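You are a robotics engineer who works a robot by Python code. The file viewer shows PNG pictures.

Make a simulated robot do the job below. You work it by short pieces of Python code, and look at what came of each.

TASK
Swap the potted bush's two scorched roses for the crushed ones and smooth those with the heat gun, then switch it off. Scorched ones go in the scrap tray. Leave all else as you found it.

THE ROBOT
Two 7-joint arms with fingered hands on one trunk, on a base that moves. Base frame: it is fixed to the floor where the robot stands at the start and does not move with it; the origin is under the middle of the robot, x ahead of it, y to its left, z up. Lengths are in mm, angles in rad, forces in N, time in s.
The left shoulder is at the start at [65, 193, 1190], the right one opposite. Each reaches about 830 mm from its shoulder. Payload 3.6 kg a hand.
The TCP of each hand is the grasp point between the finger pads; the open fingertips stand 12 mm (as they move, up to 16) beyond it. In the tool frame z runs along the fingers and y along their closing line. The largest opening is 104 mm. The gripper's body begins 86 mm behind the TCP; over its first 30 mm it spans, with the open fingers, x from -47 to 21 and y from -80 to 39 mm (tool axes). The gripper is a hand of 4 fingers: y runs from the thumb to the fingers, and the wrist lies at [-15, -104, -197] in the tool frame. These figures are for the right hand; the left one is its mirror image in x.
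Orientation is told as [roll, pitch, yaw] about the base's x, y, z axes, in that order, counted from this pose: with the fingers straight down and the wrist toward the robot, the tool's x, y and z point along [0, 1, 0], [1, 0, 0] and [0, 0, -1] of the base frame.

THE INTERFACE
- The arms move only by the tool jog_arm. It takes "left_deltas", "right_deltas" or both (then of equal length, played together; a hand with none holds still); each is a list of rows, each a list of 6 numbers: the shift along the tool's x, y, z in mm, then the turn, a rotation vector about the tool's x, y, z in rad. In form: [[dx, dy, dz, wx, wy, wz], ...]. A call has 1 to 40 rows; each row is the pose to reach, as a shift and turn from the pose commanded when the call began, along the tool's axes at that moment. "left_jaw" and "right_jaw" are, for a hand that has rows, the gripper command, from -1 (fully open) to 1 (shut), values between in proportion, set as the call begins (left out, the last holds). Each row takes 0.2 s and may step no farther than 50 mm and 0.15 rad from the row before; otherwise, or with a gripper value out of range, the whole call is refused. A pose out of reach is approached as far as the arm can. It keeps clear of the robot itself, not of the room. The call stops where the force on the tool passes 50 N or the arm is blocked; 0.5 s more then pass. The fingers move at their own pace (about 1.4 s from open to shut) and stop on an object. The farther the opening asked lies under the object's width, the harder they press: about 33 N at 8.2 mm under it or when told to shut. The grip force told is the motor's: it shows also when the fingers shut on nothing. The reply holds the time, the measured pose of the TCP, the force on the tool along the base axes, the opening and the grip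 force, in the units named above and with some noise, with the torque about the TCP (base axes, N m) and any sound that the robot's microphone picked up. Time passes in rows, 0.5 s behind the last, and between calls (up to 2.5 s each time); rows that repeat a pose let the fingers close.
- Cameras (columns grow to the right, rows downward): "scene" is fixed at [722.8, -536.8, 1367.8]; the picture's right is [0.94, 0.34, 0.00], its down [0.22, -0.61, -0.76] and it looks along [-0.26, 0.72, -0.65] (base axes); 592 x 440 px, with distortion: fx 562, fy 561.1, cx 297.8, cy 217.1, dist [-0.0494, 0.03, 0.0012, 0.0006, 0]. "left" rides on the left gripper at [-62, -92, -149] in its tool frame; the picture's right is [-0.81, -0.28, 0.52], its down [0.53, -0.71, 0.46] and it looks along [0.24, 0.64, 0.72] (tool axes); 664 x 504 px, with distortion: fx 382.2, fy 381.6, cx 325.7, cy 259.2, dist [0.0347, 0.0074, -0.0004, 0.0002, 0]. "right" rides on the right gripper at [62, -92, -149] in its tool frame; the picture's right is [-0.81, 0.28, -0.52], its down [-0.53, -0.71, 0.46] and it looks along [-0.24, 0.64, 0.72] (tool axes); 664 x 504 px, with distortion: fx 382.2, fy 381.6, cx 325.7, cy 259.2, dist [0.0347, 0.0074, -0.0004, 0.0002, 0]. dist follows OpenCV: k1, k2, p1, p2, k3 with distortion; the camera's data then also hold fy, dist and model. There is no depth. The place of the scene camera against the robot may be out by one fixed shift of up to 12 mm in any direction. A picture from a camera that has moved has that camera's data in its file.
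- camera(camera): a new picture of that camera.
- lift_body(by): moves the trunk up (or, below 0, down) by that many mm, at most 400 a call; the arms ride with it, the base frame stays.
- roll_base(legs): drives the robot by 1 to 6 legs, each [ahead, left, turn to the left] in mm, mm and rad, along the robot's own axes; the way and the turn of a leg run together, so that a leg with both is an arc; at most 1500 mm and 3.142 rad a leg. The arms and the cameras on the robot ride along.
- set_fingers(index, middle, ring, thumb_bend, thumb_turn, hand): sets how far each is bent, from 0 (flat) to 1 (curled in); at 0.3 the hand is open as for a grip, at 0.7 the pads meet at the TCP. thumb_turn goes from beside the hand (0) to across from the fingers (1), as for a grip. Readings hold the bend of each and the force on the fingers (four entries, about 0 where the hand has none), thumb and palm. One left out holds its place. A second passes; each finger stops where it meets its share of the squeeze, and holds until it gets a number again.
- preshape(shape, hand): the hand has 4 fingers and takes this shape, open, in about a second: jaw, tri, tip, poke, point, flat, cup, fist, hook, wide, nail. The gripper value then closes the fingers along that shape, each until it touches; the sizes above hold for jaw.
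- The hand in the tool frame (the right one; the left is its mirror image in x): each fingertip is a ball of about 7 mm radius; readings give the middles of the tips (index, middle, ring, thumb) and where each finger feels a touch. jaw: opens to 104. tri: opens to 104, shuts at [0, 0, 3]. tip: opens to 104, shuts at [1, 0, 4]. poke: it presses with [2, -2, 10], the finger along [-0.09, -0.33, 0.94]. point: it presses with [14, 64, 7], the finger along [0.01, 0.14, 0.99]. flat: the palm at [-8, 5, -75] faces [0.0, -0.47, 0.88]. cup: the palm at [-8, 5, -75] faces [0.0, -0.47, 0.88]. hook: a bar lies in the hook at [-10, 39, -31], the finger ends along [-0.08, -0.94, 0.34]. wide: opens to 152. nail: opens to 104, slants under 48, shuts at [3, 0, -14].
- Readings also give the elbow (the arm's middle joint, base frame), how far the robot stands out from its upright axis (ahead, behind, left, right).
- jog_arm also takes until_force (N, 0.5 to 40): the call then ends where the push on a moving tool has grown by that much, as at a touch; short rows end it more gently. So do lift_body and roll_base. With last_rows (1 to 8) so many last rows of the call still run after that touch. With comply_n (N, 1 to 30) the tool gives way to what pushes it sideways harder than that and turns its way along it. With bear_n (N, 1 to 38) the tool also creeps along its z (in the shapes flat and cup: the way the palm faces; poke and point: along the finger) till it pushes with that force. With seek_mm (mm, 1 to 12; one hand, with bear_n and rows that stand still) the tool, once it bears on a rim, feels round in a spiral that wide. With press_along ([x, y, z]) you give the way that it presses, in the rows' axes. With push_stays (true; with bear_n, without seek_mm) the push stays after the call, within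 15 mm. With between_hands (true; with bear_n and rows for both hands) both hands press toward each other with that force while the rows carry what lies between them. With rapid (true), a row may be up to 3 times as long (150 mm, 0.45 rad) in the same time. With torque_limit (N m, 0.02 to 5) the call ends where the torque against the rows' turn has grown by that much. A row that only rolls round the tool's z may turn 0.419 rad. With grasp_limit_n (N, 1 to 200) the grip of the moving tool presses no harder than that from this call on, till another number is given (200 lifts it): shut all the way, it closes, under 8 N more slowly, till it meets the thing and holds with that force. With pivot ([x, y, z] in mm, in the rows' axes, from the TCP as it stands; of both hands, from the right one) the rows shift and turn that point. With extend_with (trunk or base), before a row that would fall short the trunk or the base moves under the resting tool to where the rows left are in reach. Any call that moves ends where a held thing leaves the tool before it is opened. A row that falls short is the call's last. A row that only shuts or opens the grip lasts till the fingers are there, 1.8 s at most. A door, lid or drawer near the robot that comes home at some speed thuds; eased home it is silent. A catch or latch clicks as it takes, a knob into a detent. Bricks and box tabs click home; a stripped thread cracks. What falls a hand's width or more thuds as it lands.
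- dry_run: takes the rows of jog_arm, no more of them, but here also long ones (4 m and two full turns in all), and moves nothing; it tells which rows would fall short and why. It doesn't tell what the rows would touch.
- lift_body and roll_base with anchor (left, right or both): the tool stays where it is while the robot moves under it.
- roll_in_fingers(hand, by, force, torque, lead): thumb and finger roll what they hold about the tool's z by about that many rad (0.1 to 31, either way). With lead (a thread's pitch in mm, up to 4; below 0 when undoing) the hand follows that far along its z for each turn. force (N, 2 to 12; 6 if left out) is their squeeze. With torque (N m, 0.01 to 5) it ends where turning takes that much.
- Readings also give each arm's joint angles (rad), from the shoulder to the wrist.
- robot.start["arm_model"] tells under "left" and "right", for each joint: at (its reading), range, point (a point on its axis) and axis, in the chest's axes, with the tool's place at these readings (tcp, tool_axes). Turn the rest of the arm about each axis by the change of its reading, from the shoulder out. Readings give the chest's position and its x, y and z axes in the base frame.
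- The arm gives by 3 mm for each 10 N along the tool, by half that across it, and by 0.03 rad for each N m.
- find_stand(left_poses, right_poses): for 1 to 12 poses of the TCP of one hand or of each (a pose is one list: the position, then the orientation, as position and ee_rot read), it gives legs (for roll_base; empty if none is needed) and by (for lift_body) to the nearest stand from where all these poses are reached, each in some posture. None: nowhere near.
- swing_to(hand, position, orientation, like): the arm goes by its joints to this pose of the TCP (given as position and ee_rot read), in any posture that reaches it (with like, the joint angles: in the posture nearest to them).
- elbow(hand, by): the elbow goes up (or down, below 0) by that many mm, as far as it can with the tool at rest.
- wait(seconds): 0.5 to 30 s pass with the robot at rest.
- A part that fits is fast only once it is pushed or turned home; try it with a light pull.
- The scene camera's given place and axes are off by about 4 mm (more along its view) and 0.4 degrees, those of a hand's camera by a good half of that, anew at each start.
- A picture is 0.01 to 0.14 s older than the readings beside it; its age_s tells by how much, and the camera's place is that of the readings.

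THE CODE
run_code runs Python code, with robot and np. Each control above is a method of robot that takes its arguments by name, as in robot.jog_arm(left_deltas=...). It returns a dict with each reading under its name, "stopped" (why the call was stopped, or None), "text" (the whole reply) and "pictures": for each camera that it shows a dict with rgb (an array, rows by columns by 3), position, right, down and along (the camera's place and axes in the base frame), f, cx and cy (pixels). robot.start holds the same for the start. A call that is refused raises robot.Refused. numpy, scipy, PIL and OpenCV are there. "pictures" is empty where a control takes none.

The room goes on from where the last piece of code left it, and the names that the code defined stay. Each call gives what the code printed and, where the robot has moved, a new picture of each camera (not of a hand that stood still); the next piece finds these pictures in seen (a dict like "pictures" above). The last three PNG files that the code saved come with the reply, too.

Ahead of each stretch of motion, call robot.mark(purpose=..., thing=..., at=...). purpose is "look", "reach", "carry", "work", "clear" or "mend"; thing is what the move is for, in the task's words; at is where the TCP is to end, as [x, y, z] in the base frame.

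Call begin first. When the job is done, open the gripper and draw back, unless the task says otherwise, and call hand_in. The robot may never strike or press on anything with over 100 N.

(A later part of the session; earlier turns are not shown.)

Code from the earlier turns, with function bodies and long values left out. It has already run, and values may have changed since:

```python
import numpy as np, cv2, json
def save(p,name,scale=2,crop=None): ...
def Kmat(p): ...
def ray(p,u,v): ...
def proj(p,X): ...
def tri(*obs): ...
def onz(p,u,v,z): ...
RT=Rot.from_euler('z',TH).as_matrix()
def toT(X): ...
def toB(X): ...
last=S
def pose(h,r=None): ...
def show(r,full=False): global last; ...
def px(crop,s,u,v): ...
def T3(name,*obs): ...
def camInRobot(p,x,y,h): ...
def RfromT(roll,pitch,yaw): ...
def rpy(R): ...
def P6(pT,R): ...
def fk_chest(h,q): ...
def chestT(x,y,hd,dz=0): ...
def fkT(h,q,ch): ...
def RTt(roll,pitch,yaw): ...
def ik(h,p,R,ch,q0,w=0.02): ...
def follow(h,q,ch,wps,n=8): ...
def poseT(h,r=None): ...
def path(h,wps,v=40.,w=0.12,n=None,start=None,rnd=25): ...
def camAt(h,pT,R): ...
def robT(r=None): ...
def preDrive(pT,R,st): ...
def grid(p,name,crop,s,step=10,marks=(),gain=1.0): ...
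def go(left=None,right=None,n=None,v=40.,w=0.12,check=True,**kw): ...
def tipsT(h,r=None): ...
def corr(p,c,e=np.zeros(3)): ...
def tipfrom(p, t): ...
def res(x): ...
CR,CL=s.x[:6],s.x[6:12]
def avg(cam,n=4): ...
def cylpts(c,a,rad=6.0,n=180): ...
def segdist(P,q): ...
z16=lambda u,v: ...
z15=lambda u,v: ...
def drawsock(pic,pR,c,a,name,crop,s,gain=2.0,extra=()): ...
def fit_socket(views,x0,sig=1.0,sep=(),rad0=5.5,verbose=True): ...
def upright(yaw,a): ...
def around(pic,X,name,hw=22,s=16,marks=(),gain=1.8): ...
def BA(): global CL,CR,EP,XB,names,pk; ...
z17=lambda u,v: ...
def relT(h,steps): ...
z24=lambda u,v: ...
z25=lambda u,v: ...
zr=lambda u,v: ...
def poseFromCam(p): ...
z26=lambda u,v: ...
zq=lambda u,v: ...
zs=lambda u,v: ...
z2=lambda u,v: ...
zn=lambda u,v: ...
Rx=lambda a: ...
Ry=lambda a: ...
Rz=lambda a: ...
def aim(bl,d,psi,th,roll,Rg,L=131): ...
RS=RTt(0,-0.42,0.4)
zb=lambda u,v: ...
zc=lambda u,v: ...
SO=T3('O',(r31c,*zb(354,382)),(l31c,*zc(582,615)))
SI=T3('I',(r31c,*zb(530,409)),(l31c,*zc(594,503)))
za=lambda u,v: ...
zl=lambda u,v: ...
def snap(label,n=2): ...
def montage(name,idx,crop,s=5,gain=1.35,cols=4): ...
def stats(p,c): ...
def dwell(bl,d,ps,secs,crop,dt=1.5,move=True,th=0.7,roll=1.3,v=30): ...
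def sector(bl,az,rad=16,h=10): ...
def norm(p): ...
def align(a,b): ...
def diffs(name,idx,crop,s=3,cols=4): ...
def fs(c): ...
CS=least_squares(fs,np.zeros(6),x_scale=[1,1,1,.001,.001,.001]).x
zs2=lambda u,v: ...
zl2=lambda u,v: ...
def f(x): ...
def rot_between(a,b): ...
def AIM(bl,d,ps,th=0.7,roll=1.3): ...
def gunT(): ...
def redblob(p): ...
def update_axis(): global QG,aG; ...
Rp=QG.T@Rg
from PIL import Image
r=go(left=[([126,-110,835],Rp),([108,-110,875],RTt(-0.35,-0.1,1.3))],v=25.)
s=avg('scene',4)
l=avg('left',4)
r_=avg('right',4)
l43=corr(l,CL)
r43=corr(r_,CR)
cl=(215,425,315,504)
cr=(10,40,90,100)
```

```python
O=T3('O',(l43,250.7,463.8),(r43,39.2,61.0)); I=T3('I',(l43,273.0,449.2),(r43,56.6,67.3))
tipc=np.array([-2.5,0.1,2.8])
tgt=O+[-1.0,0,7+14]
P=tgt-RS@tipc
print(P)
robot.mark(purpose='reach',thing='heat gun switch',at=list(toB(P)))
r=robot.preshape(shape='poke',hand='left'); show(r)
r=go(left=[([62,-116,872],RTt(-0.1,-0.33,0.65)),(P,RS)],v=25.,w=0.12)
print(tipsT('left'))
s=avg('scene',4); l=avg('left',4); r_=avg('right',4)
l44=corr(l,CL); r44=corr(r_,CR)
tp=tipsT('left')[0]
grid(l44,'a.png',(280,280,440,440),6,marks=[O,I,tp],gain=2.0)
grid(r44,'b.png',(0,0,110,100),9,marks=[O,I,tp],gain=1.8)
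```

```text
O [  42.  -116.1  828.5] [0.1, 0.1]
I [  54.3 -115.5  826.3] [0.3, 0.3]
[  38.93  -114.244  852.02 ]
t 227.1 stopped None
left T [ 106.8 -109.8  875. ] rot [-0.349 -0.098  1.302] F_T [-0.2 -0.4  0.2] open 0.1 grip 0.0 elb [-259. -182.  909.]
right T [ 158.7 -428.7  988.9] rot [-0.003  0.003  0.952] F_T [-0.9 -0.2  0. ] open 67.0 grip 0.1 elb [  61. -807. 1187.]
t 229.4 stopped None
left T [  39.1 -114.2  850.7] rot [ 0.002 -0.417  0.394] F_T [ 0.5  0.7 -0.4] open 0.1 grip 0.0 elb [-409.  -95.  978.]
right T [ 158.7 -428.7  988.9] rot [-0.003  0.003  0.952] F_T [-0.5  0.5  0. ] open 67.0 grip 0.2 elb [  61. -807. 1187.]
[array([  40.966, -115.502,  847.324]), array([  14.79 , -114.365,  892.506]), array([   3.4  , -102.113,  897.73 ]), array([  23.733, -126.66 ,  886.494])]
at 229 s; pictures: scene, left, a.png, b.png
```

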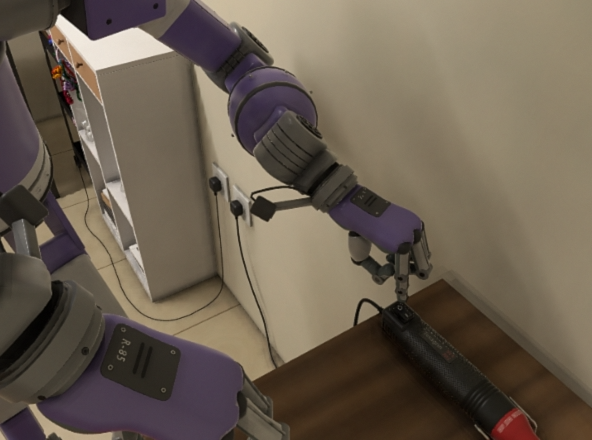

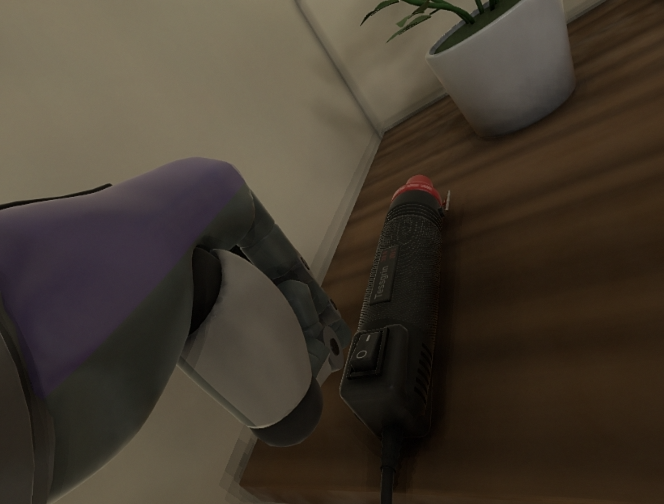

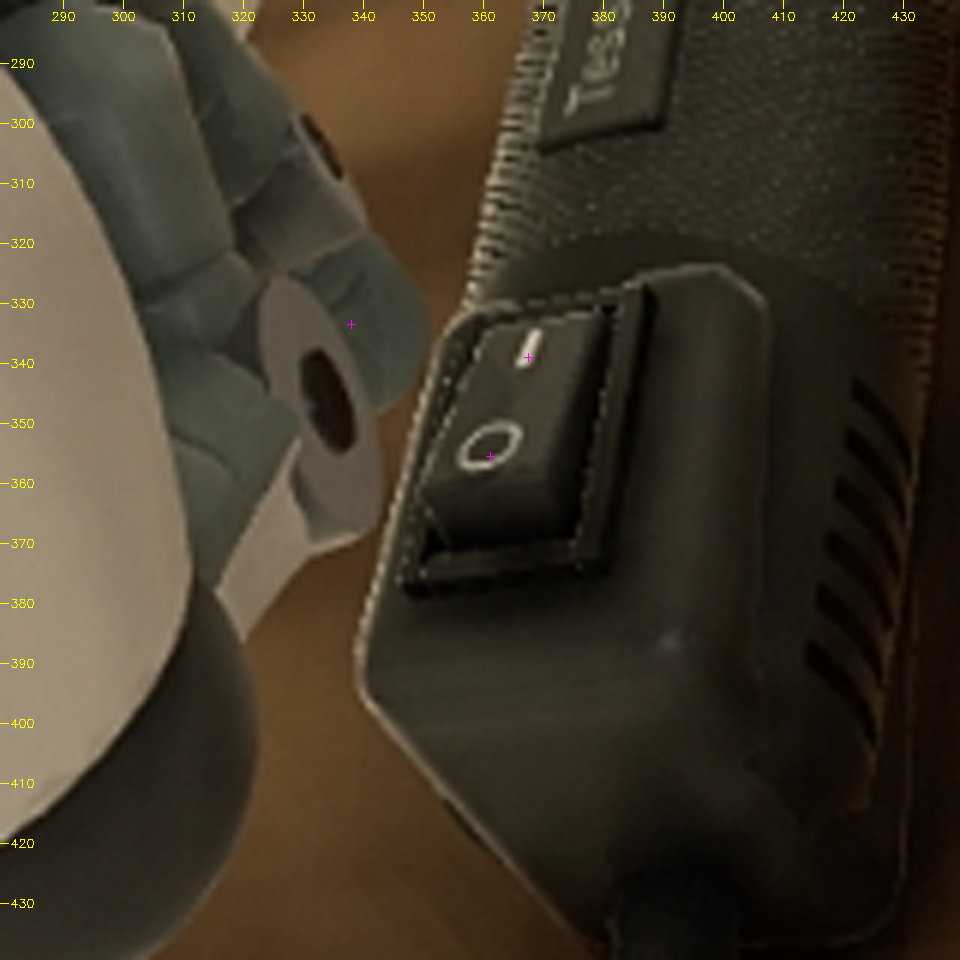

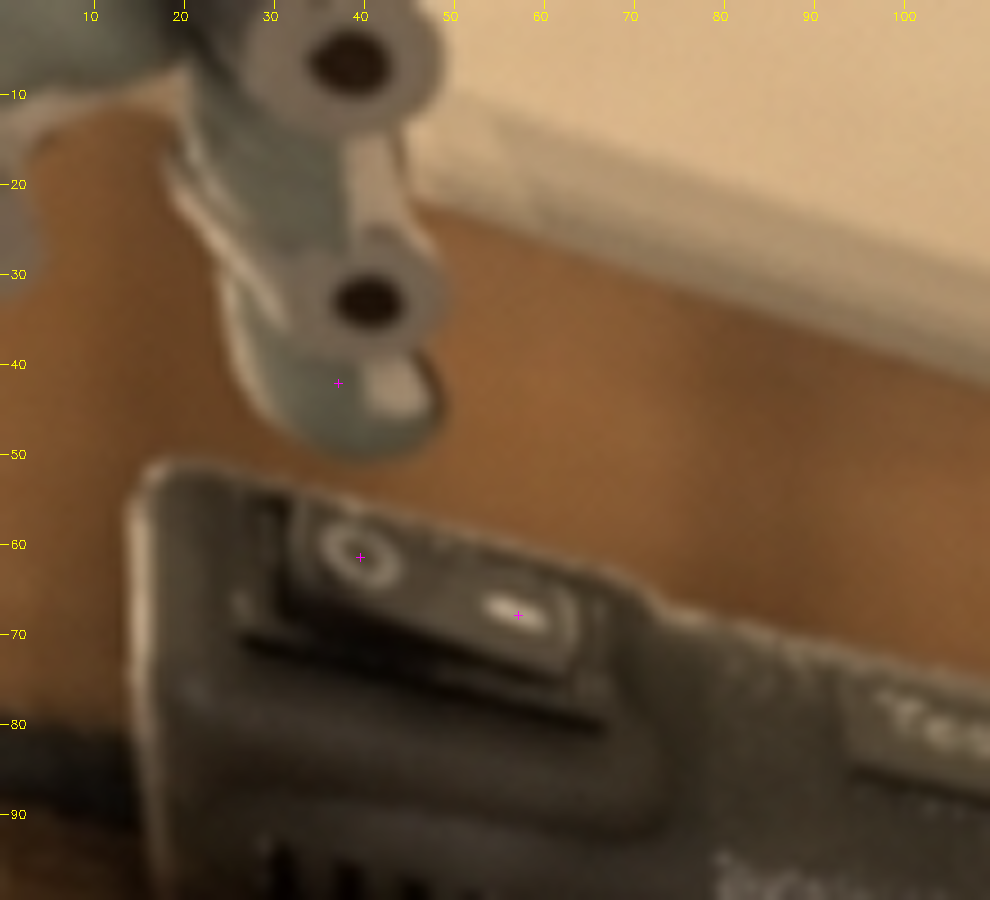

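```python
p0,_=poseT('left')
robot.mark(purpose='work',thing='heat gun switch',at=list(toB(p0+[0,0,-16])))
steps=[[0,-0.4,-d] for d in (5,9,11,13,15,17,19)]+[[0,-0.4,-10],[0,-0.4,3]]
r=robot.jog_arm(left_deltas=relT('left',steps),until_force=8,last_rows=2); show(r)
print(r['text'])
s=avg('scene',4); l=avg('left',4); r_=avg('right',4)
l45=corr(l,CL); r45=corr(r_,CR)
tp=tipsT('left')[0]
grid(l45,'a.png',(280,280,440,440),6,marks=[O,I,tp],gain=2.0)
grid(r45,'b.png',(0,0,110,100),9,marks=[O,I,tp],gain=1.8)
```

```text
t 232.2 stopped None
left T [  38.3 -113.8  851. ] rot [ 0.    -0.42   0.398] F_T [ 0.7 -0.3 -0.4] open 0.1 grip 0.0 elb [-408.  -95.  977.]
right T [ 158.7 -428.7  989. ] rot [-0.003  0.003  0.952] F_T [ 0.3 -0.3 -0.8] open 67.0 grip 0.1 elb [  61. -807. 1187.]
  >> heard: click
time_s: 232.2
left_position: [693.0, -60.9, 851.0]
left_ee_rot: [0.0, -0.42, -0.249]
left_force: [0.4, -0.7, -0.4]
left_moment: [-0.03, 0.02, -0.02]
left_opening: 0.1
left_grasp_force: 0.0
left_shape: poke
left_bend: [0.71, 0.93, 0.95, 1.0, 1.0]
left_finger forces: [0.1, 0.0, 0.0, 0.0, 0.0, 0.0]
left_fingertips: [[-2.3, 1.9, 3.0], [9.3, -3.6, -47.3], [25.0, -6.8, -54.4], [-5.5, -2.8, -40.4]]
left_joint angles: [0.215, 0.836, -0.173, 2.239, -0.066, -0.934, 0.955]
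left_elbow: [348.5, 223.2, 977.1]
right_position: [599.2, -384.7, 989.0]
right_ee_rot: [-0.003, 0.003, 0.305]
right_force: [0.1, -0.4, -0.8]
right_moment: [-0.02, -0.03, -0.02]
right_opening: 67.0
right_grasp_force: 0.1
right_shape: tri
right_bend: [0.44, 0.44, 0.95, 0.45, 0.99]
right_finger forces: [0.0, 0.0, 0.1, 0.0, 0.0, 0.1]
right_fingertips: [[8.5, 41.9, 4.1], [-7.6, 41.0, 3.7], [-25.5, -7.0, -55.8], [-0.3, -42.5, 2.6]]
right_joint angles: [2.014, 0.768, -1.562, 2.007, -1.957, 1.04, -2.489]
right_elbow: [293.1, -627.2, 1186.8]
left joints allow a turn about the tool's z of: [0.873, -2.443]
a touch in row 8; it went on from row 9
trunk travel left (down, up): [-422.0, 114.0]
robot x, y, heading: [152.8, -149.5, -0.387]
stands out: [568.0, 260.0, 499.0, 450.0]
chest position: [196.0, -168.8, 1199.0]
chest axes: [[0.8313, -0.3355, -0.4431], [0.3743, 0.9273, 0.0], [0.4109, -0.1658, 0.8965]]
heard: click
stops so far: 1
at 232 s; pictures: scene, a.png, b.png
```

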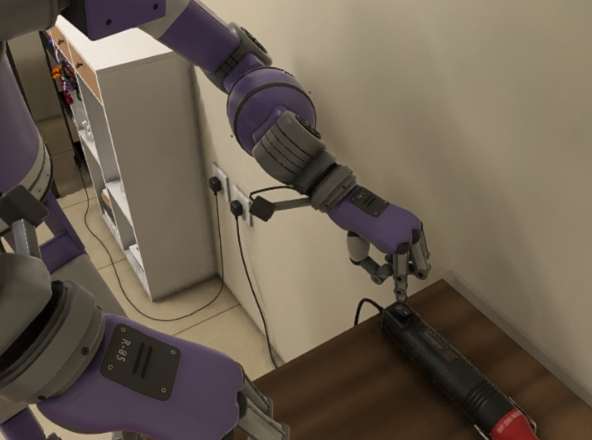

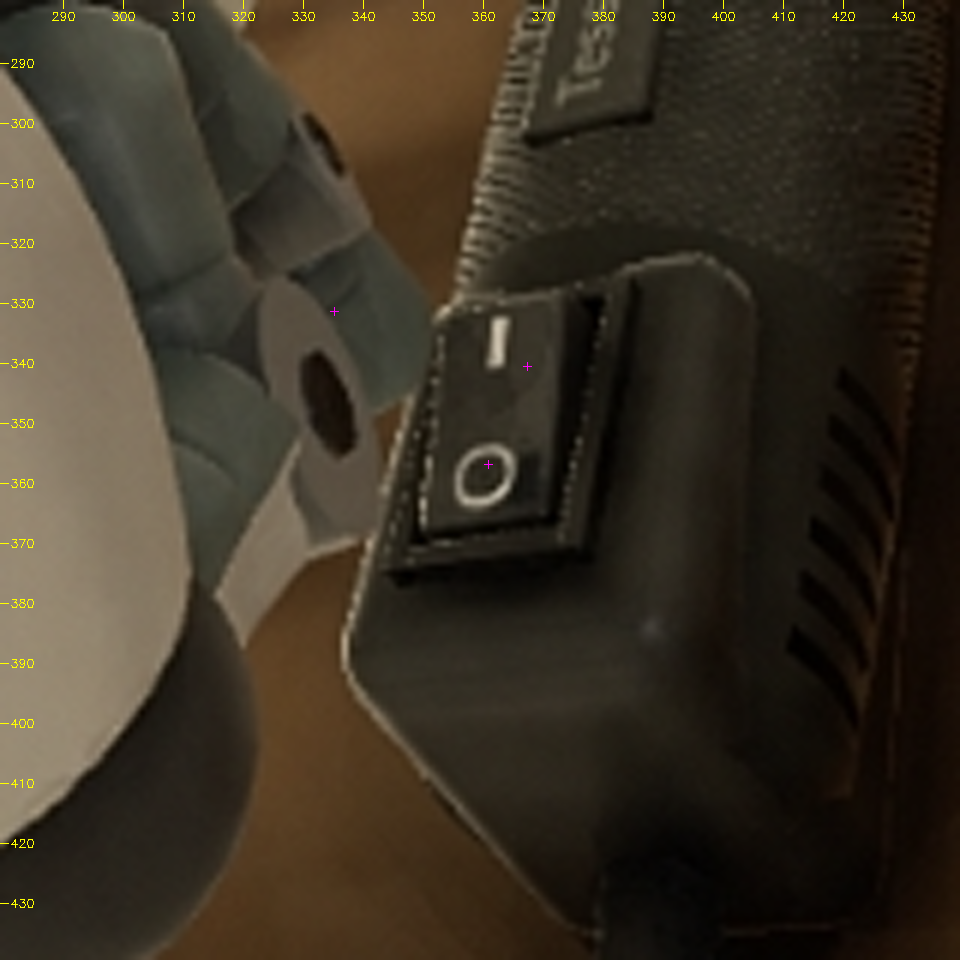

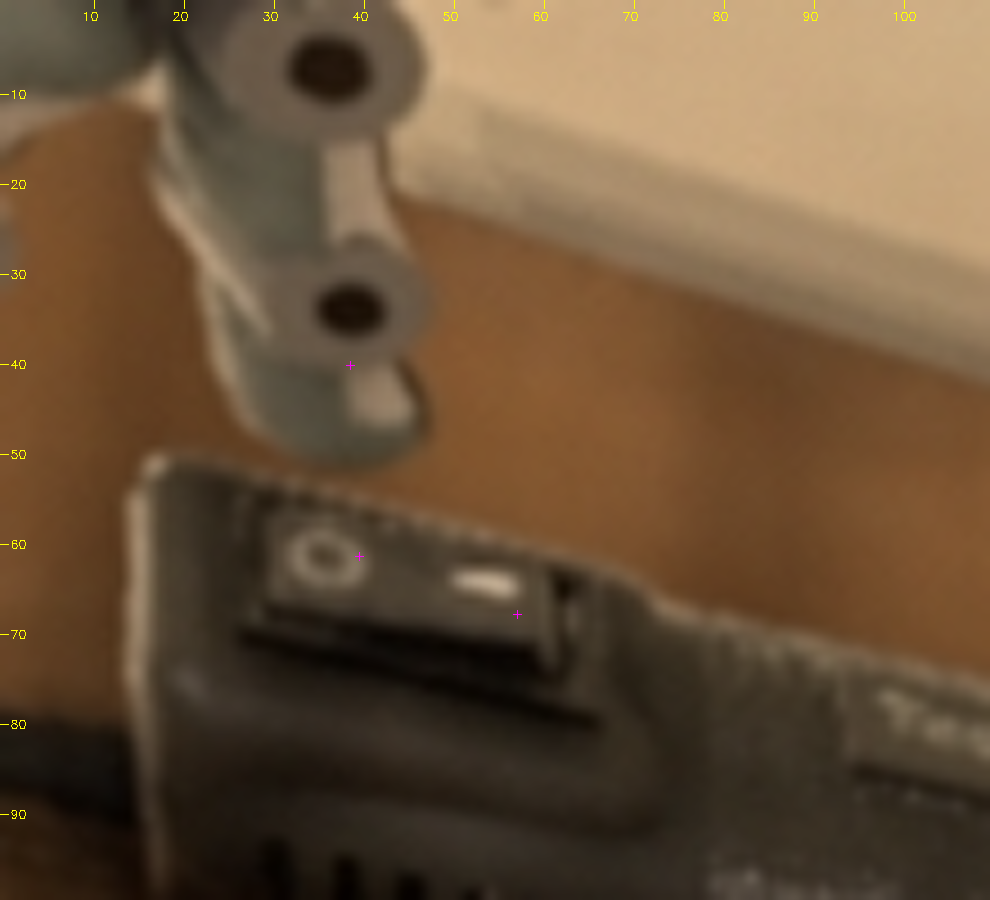

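```python
pts=[[235,-567,800],[191,-558,800],[325,-149,997],[331,-253,1012]]
for p,R in [([60,-620,1000],RTt(0,0,0.3)),([40,-640,1000],RTt(0,0,0.0)),([60,-680,1000],RTt(0,0,0.3)),([30,-600,960],RTt(0,0,0.2)),([20,-650,950],RTt(0,-0.1,0.2)),([40,-560,960],RTt(0,0.1,0.0)),([30,-520,960],RTt(0,0.1,-0.2))]:
    c=camAt('right',np.array(p,float),R)
    print(p,proj(c,[toB(x) for x in pts]).round(0).tolist())
print(robT())
```

```text
[60, -620, 1000] [[279.0, 256.0], [249.0, 271.0], [90.0, -273.0], [193.0, -182.0]]
[40, -640, 1000] [[228.0, 214.0], [202.0, 235.0], [-329.0, -612.0], [-52.0, -377.0]]
[60, -680, 1000] [[243.0, 219.0], [210.0, 231.0], [28.0, -349.0], [139.0, -248.0]]
[30, -600, 960] [[307.0, 228.0], [282.0, 245.0], [58.0, -390.0], [191.0, -270.0]]
[20, -650, 950] [[269.0, 208.0], [242.0, 221.0], [15.0, -379.0], [143.0, -269.0]]
[40, -560, 960] [[316.0, 216.0], [294.0, 241.0], [-202.0, -719.0], [79.0, -441.0]]
[30, -520, 960] [[319.0, 206.0], [305.0, 235.0], [-554.0, -1006.0], [-36.0, -520.0]]
(np.float64(-339.27726025327627), np.float64(-510.11021424299156), 0.26)
at 232 s; pictures: none, as the robot has not moved
```

```python
chT=(toT(last['chest_position']) if 'chest_position' in last else None)
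print([k for k in last.keys() if 'chest' in k])
cp=np.array(last[[k for k in last if 'chest' in k and 'pos' in k][0]],float); ca=np.array(last[[k for k in last if 'chest' in k and 'ax' in k][0]],float)
ch=(toT(cp),RT.T@ca.T)
print(fkT('left',np.array(last['left_joint angles']),ch)[0],poseT('left')[0])
WL=[([36,-122,895],RS),([10,-215,975],RTt(0,-0.35,0.5))]
WR=[([30,-660,1010],RTt(0,0,0.2))]
follow('left',np.array(last['left_joint angles']),ch,[('l%d'%i,p,R) for i,(p,R) in enumerate(WL)])
follow('right',np.array(last['right_joint angles']),ch,[('r%d'%i,p,R) for i,(p,R) in enumerate(WR)])
```

```text
['chest position', 'chest axes']
[  39.453 -113.567  852.069] [  38.338 -113.787  851.   ]
l0       err 0.0 0.00 q [ 0.25  0.89 -0.14  2.36  0.02 -1.07  0.94] elb [-401.  -81.  989.] wr [-132. -177. 1032.] ymax -81
l1       err 32.1 0.11 q [ 0.63  0.02 -0.18  2.51 -0.36 -1.83  0.2 ] elb [-249. -286.  887.] wr [ -93. -285. 1131.] ymax -83
r0       err 37.8 0.21 q [ 1.7   1.52 -1.06  2.51 -1.79  1.41 -2.1 ] elb [-103. -969. 1190.] wr [  12. -706. 1229.] ymax -832
at 232 s; pictures: none, as the robot has not moved
```

```python
for WL in ([([42,-125,890],RS),([60,-200,950],RTt(0,-0.45,0.45))],[([42,-130,885],RS),([45,-230,930],RTt(0,-0.5,0.4))],[([42,-130,885],RS),([50,-240,950],RTt(0,-0.7,0.3))]):
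    follow('left',np.array(last['left_joint angles']),ch,[('l%d'%i,p,R) for i,(p,R) in enumerate(WL)])
    print(robot.dry_run(left_deltas=path('left',WL,v=30))['text'][:300])
for p,R in [([90,-690,980],RTt(0,0,0.3)),([80,-680,960],RTt(0,-0.1,0.3)),([70,-700,950],RTt(0,-0.1,0.3)),([110,-660,990],RTt(0,0,0.4))]:
    follow('right',np.array(last['right_joint angles']),ch,[('r',p,R)])
    c=camAt('right',np.array(p,float),R)
    print(p,proj(c,[toB(x) for x in pts]).round(0).tolist())
    print(robot.dry_run(right_deltas=path('right',[(p,R)],v=30))['text'][:300])
```

```text
l0       err 0.0 0.00 q [ 0.28  0.86 -0.17  2.34  0.   -1.07  0.93] elb [-396.  -85.  982.] wr [-126. -180. 1027.] ymax -85
l1       err 0.0 0.00 q [ 0.58  0.63 -0.41  2.5  -0.15 -1.51  0.84] elb [-316. -125.  936.] wr [-108. -265. 1082.] ymax -89
every row is in reach
left fingertips at the last pose, as now bent (base frame): [[661.0, -147.0, 948.0], [637.0, -130.0, 991.0], [634.0, -113.0, 996.0], [638.0, -145.0, 986.0]]
l0       err 0.0 0.00 q [ 0.28  0.84 -0.19  2.34 -0.02 -1.07  0.93] elb [-395.  -90.  977.] wr [-126. -185. 1022.] ymax -90
l1       err 3.6 0.00 q [ 0.43  0.57 -0.47  2.51 -0.33 -1.38  0.83] elb [-348. -152.  919.] wr [-129. -289. 1051.] ymax -95
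left hand would fall short: row 7 (row 7: joint 4 at its end (1 is at the shoulder); short by 8.0 mm and 0.0 rad; the last pose is in reach with the trunk moved by 50.0 mm; with extend_with the robot looks for a place from which the rows are in reach)
left fingertips at the last pose, as now bent (b
l0       err 0.0 0.00 q [ 0.28  0.84 -0.19  2.34 -0.02 -1.07  0.93] elb [-395.  -90.  977.] wr [-126. -185. 1022.] ymax -90
l1       err 5.9 0.01 q [ 0.3   0.59 -0.44  2.51 -0.51 -1.07  0.89] elb [-384. -155.  923.] wr [-149. -287. 1027.] ymax -96
left hand would fall short: row 7, 8 (row 7: joint 4 at its end (1 is at the shoulder); short by 11.0 mm and 0.017 rad; the last pose is in reach with the trunk moved by 50.0 mm; with extend_with the robot looks for a place from which the rows are in reach)
left fingertips at the last pose, as now b
r        err 7.1 0.04 q [ 1.93  1.67 -1.52  2.51 -2.07  1.11 -2.22] elb [-146. -984. 1192.] wr [   9. -740. 1180.] ymax -835
[90, -690, 980] [[225.0, 215.0], [187.0, 228.0], [-38.0, -450.0], [96.0, -323.0]]
right hand would fall short: row 9, 10, 11 (row 9: joint 4 at its end (1 is at the shoulder); short by 16.0 mm and 0.035 rad; the last pose is in reach with the trunk moved by 50.0 mm; with extend_with the robot looks for a place from which the rows are in reach)
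right fingertips at the last pose, a
r        err 20.0 0.10 q [ 1.67  1.7  -1.41  2.51 -2.23  0.92 -2.16] elb [-153. -985. 1198.] wr [   3. -747. 1149.] ymax -836
[80, -680, 960] [[232.0, 226.0], [196.0, 238.0], [1.0, -368.0], [120.0, -264.0]]
right hand would fall short: row 7, 8, 9, 10, 11 (row 7: joint 4 at its end (1 is at the shoulder); short by 4.0 mm and 0.017 rad; the last pose is in reach with the trunk moved by 100.0 mm; with extend_with the robot looks for a place from which the rows are in reach)
right fingertips at the last p
r        err 20.4 0.10 q [ 1.59  1.81 -1.43  2.51 -2.26  0.78 -2.2 ] elb [-182. -990. 1213.] wr [  -8. -772. 1137.] ymax -838
[70, -700, 950] [[228.0, 203.0], [191.0, 213.0], [-9.0, -408.0], [113.0, -300.0]]
right hand would fall short: row 8, 9, 10, 11, 12 (row 8: joint 4 at its end (1 is at the shoulder); short by 24.0 mm and 0.052 rad; the last pose is in reach with the trunk moved by 100.0 mm; with extend_with the robot looks for a place from which the rows are in reach)
right fingertips at the last
r        err 0.0 0.00 q [ 2.01  1.55 -1.56  2.49 -2.08  1.13 -2.23] elb [-112. -973. 1190.] wr [  20. -714. 1187.] ymax -832
[110, -660, 990] [[243.0, 254.0], [205.0, 266.0], [73.0, -314.0], [172.0, -221.0]]
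every row is in reach
right fingertips at the last pose, as now bent (base frame): [[463.0, -541.0, 986.0], [459.0, -557.0, 986.0], [408.0, -562.0, 1045.0], [380.0, -529.0, 987.0]]
at 232 s; pictures: scene
```

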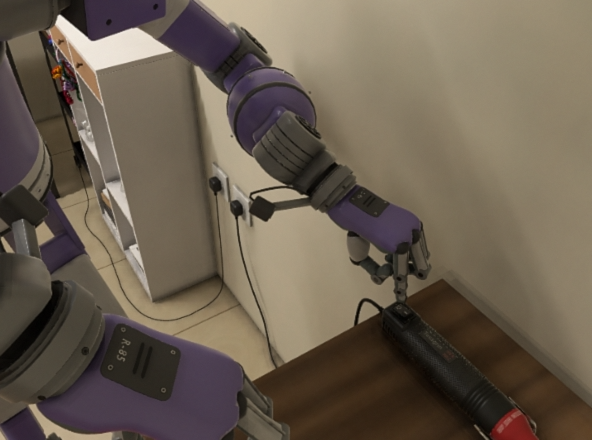

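```python
names=[k for k,v in globals().items() if isinstance(v,dict) and 'rgb' in v and 'along' in v]
E=toB([-112,-973,1190])
for k in names:
    p=globals()[k]; d=(E-np.array(p['position']))@np.array(p['along'])
    a=RT.T@np.array(p['along'])
    if a[1]<0.1: print(k,toT(p['position']).round(0),a.round(2))
Image.fromarray(np.hstack([robot.start['pictures']['left']['rgb'],robot.start['pictures']['right']['rgb']]).astype(np.uint8)).save('a.png')
for p,R in [([191,-558,870],RTt(0,0,0.0)),([130,-620,1000],RTt(0,0,0.5)),([140,-590,1010],RTt(0,0.15,0.6)),([130,-600,1020],RTt(-0.2,0.0,0.5)),([130,-600,1020],RTt(0.2,0.0,0.5)),([130,-560,1010],RTt(-0.3,0.0,0.5))]:
    follow('right',np.array(last['right_joint angles']),ch,[('r',p,R)])
    c=camAt('right',np.array(p,float),R)
    print(p,proj(c,[toB(x) for x in pts]).round(0).tolist())
```

```text
r1 [-196. -607. 1187.] [ 0.65 -0.24 -0.72]
b [ 168.   61. 1368.] [-0.76 -0.05 -0.65]
r3 [  54. -342. 1208.] [ 0.69  0.07 -0.72]
r7 [ 135. -518.  974.] [ 0.67 -0.14 -0.73]
r11 [  81. -543.  979.] [ 0.69  0.07 -0.72]
r20 [ 304. -390. 1028.] [ 0.68  0.1  -0.73]
r21 [ 339. -370.  969.] [ 0.68  0.09 -0.72]
r22 [ 338. -369.  968.] [ 0.68  0.09 -0.73]
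r23 [ 338. -369.  968.] [ 0.68  0.09 -0.73]
r2 [-238. -420. 1209.] [ 0.68 -0.11 -0.72]
r2c [-238. -418. 1210.] [ 0.68 -0.11 -0.73]
r        err 0.0 0.00 q [ 1.73  0.92 -1.64  2.09 -2.54  1.37 -1.55] elb [  29. -851. 1125.] wr [  87. -573. 1067.] ymax -816
[191, -558, 870] [[299.0, 318.0], [263.0, 370.0], [-8522.0, -12683.0], [-961.0, -2498.0]]
r        err 0.0 0.00 q [ 2.03  1.39 -1.54  2.41 -2.03  1.14 -2.26] elb [ -66. -950. 1191.] wr [  45. -683. 1197.] ymax -827
[130, -620, 1000] [[259.0, 301.0], [220.0, 314.0], [154.0, -211.0], [232.0, -135.0]]
r        err 0.0 0.00 q [ 2.1   1.19 -1.54  2.23 -1.82  1.26 -2.39] elb [ -16. -914. 1201.] wr [  88. -644. 1221.] ymax -821
[140, -590, 1010] [[288.0, 311.0], [248.0, 321.0], [234.0, -229.0], [305.0, -141.0]]
r        err 0.0 0.00 q [ 2.12  1.2  -1.56  2.45 -2.12  1.42 -2.15] elb [ -17. -914. 1204.] wr [  27. -629. 1216.] ymax -822
[130, -600, 1020] [[227.0, 303.0], [188.0, 314.0], [178.0, -263.0], [258.0, -146.0]]
r        err 0.0 0.00 q [ 2.03  1.41 -1.49  2.33 -1.82  1.02 -2.31] elb [ -71. -953. 1192.] wr [  64. -697. 1210.] ymax -828
[130, -600, 1020] [[299.0, 340.0], [263.0, 357.0], [162.0, -79.0], [229.0, -37.0]]
r        err 0.0 0.00 q [ 2.12  0.97 -1.62  2.42 -2.22  1.57 -2.02] elb [  30. -861. 1208.] wr [  17. -572. 1203.] ymax -816
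[130, -560, 1010] [[232.0, 324.0], [193.0, 336.0], [225.0, -271.0], [303.0, -132.0]]
at 232 s; pictures: a.png
```

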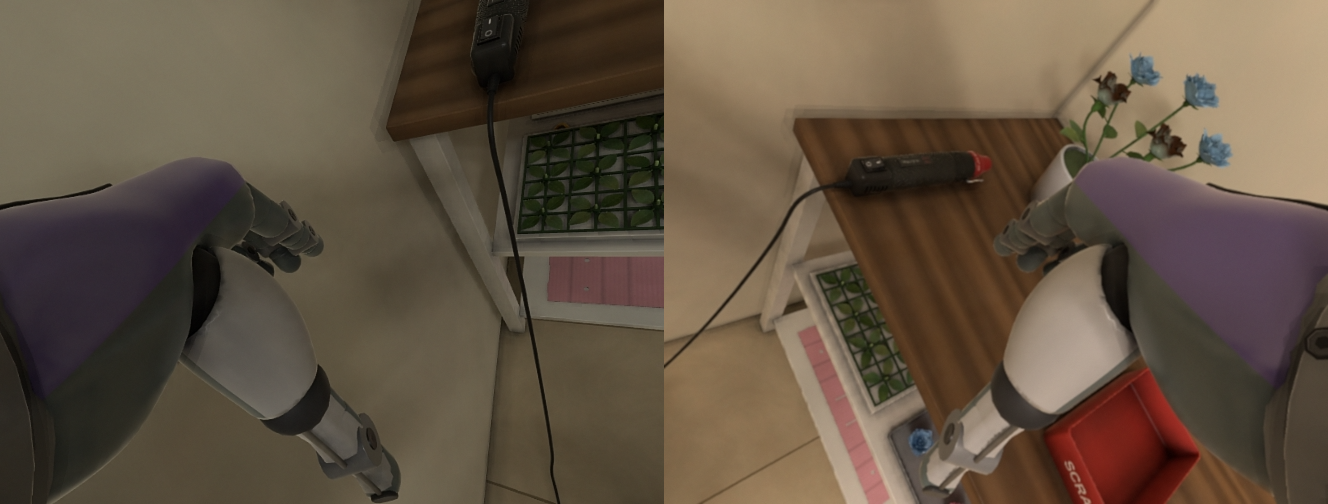

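```python
robot.mark(purpose='clear',thing='heat gun',at=list(toB([62,-200,950])))
r=go(left=[([44,-128,890],RS),([62,-200,950],RTt(0,-0.45,0.45))],right=[([130,-565,1005],RTt(-0.3,0.0,0.5))],v=28.)
r=robot.preshape(shape='jaw',hand='left'); show(r)
s=avg('scene',4); l=avg('left',4); r_=avg('right',4)
for n,p in (('s46',s),('l46',l),('r46',r_)):
    Image.fromarray(np.clip(p['rgb']*1.2,0,255).astype(np.uint8)).resize((p['rgb'].shape[1]*2,p['rgb'].shape[0]*2),Image.LANCZOS).save(n+'.png')
```

```text
t 234.0 stopped None
left T [  62.8 -200.4  950. ] rot [-0.003 -0.45   0.452] F_T [ 0.4  0.3 -0.2] open 0.1 grip 0.0 elb [-313. -125.  939.]
right T [ 129.2 -563.2 1006.5] rot [-0.298 -0.005  0.5  ] F_T [-0.7  0.6 -0.5] open 67.0 grip 0.0 elb [  27. -865. 1204.]
t 234.9 stopped None
left T [  62.9 -200.2  949.8] rot [-0.005 -0.448  0.45 ] F_T [-0.2  1.4  0.4] open 96.5 grip 0.0 elb [-313. -125.  939.]
right T [ 129.2 -563.2 1006.2] rot [-0.298 -0.002  0.499] F_T [-0.9  0.8 -0.3] open 67.0 grip 0.1 elb [  27. -865. 1204.]
at 236 s; pictures: scene, right, left, s46.png, l46.png, r46.png
```

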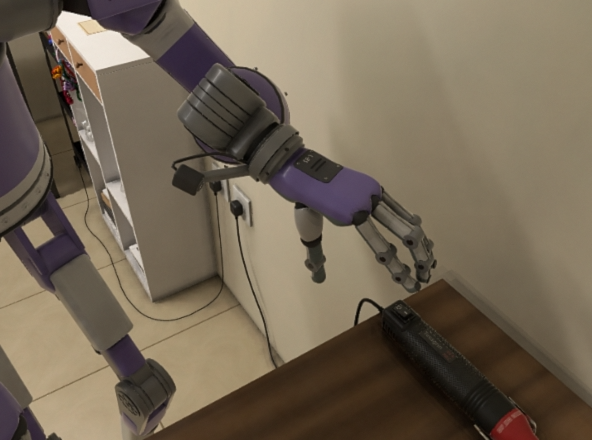

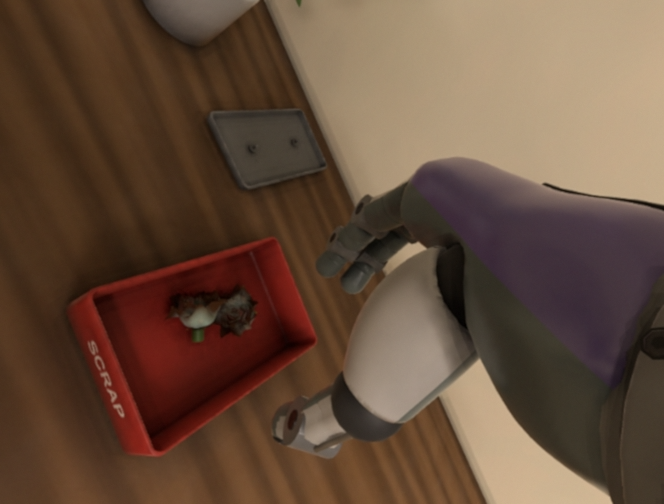

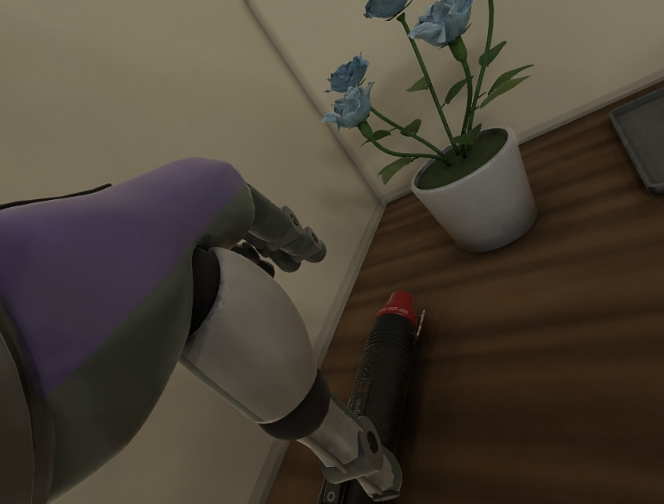

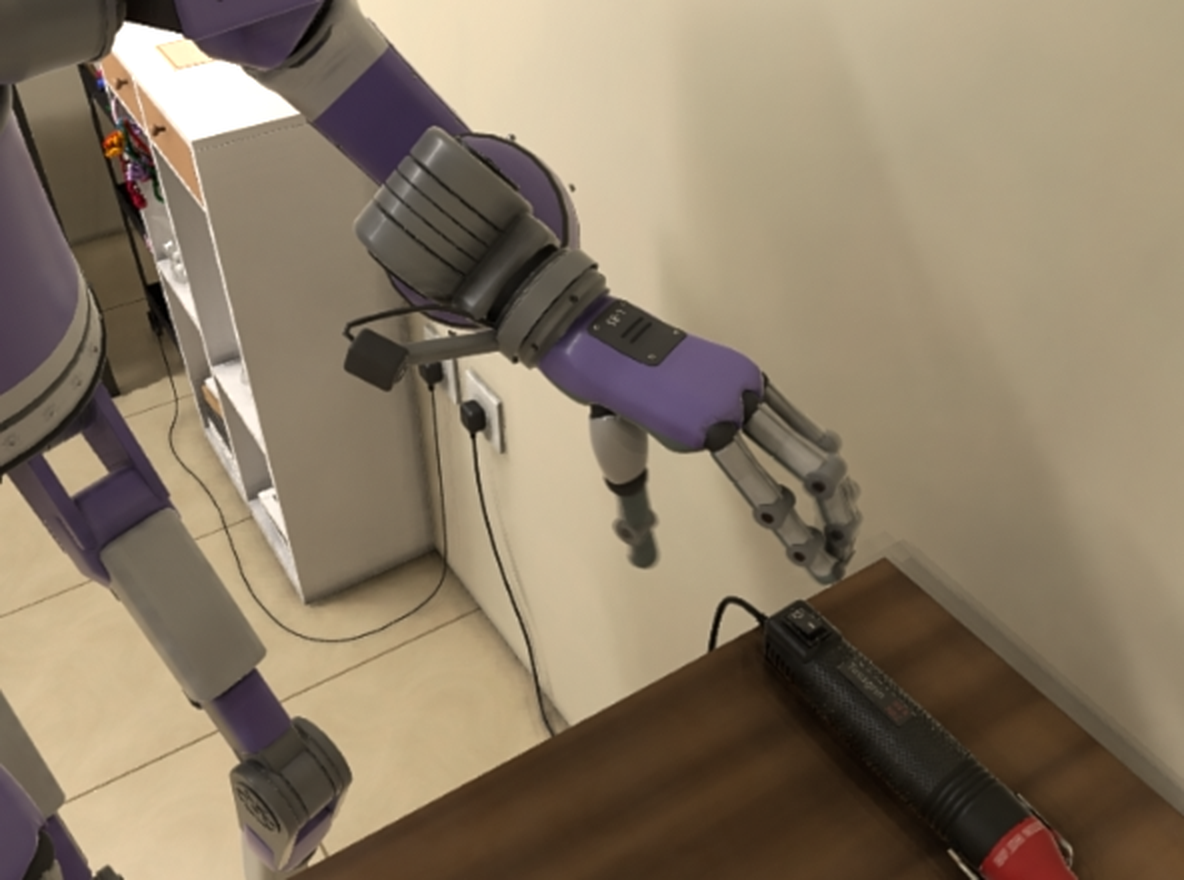

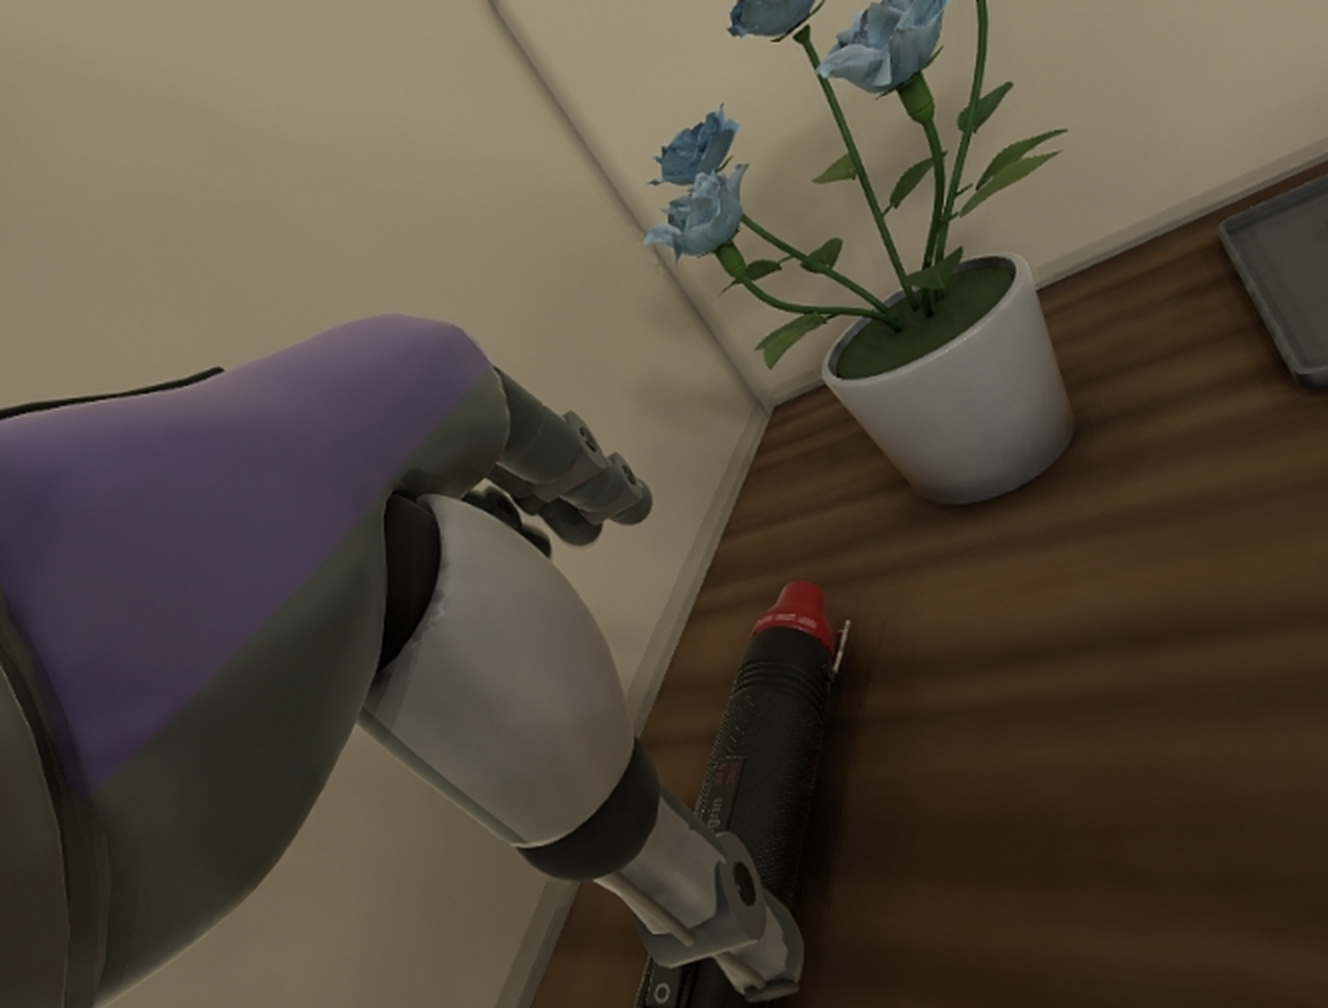

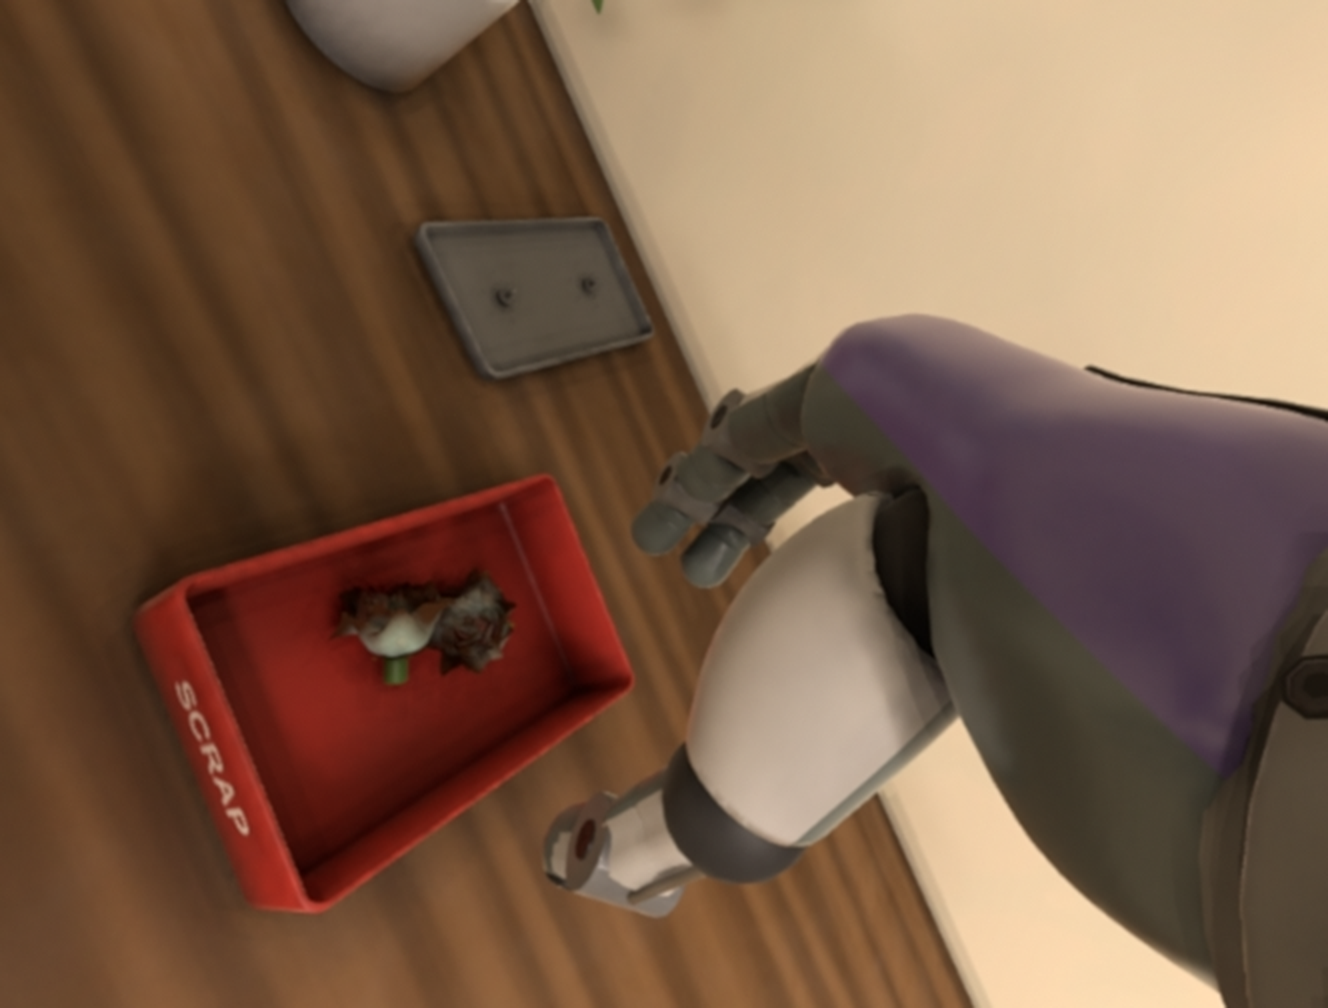

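```python
a=robot.start['pictures']['scene']['rgb'].astype(float); b=s['rgb']
c=(340,270,560,440)
f=lambda x:cv2.resize(np.clip(x[c[1]:c[3],c[0]:c[2]]*1.7,0,255).astype(np.uint8),None,fx=3.5,fy=3.5,interpolation=cv2.INTER_CUBIC)
Image.fromarray(np.hstack([f(a),f(b)])).save('a.png')
grid(l,'b.png',(300,0,500,150),6,gain=1.8)
```

```text
at 236 s; pictures: a.png, b.png
```

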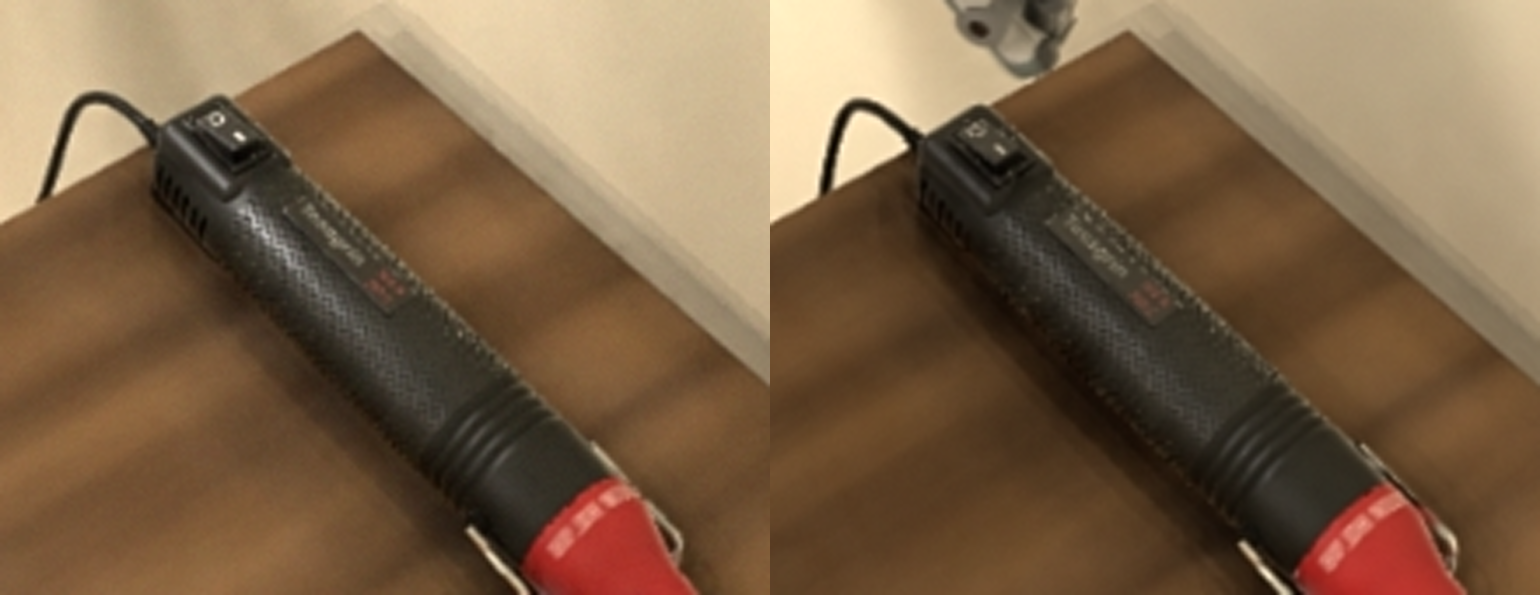

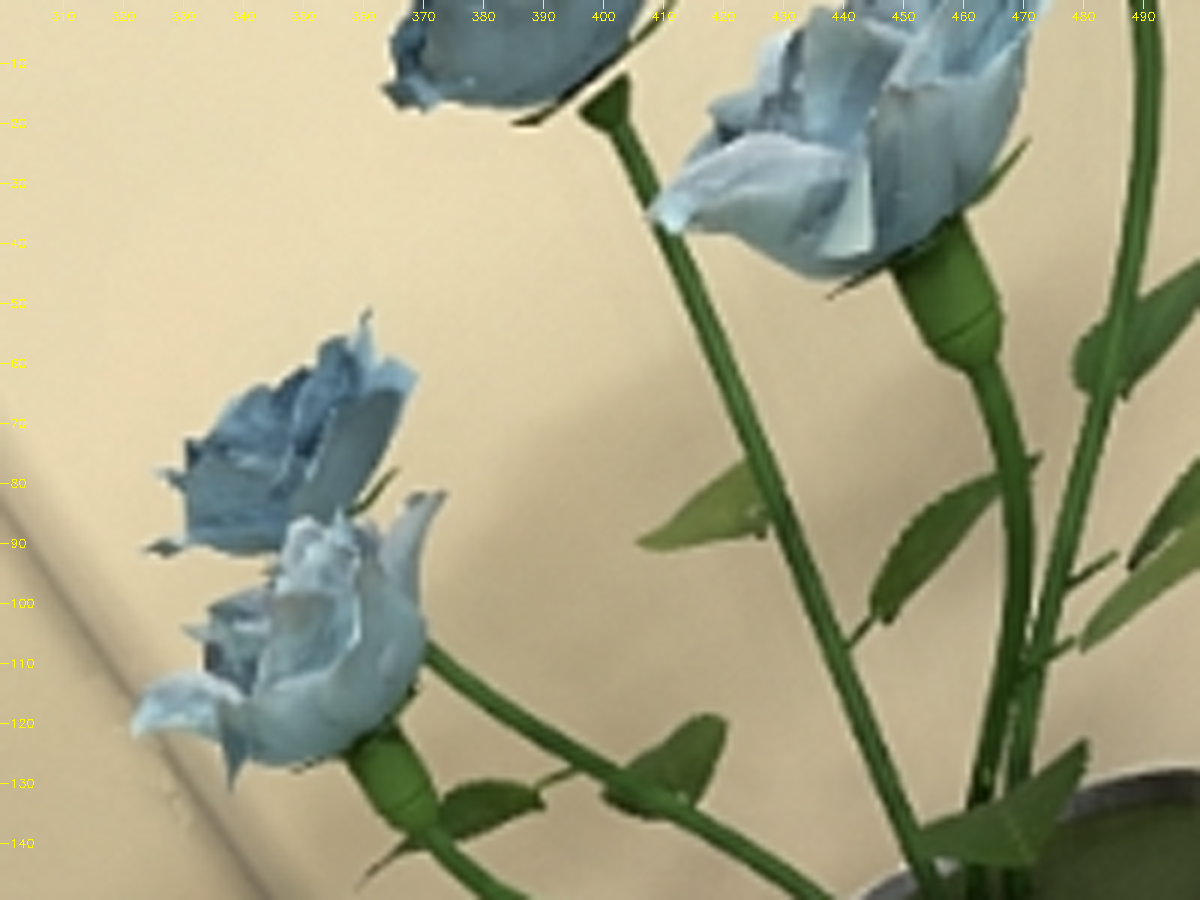

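Request:
hand_in()

```text
Handed in.
```

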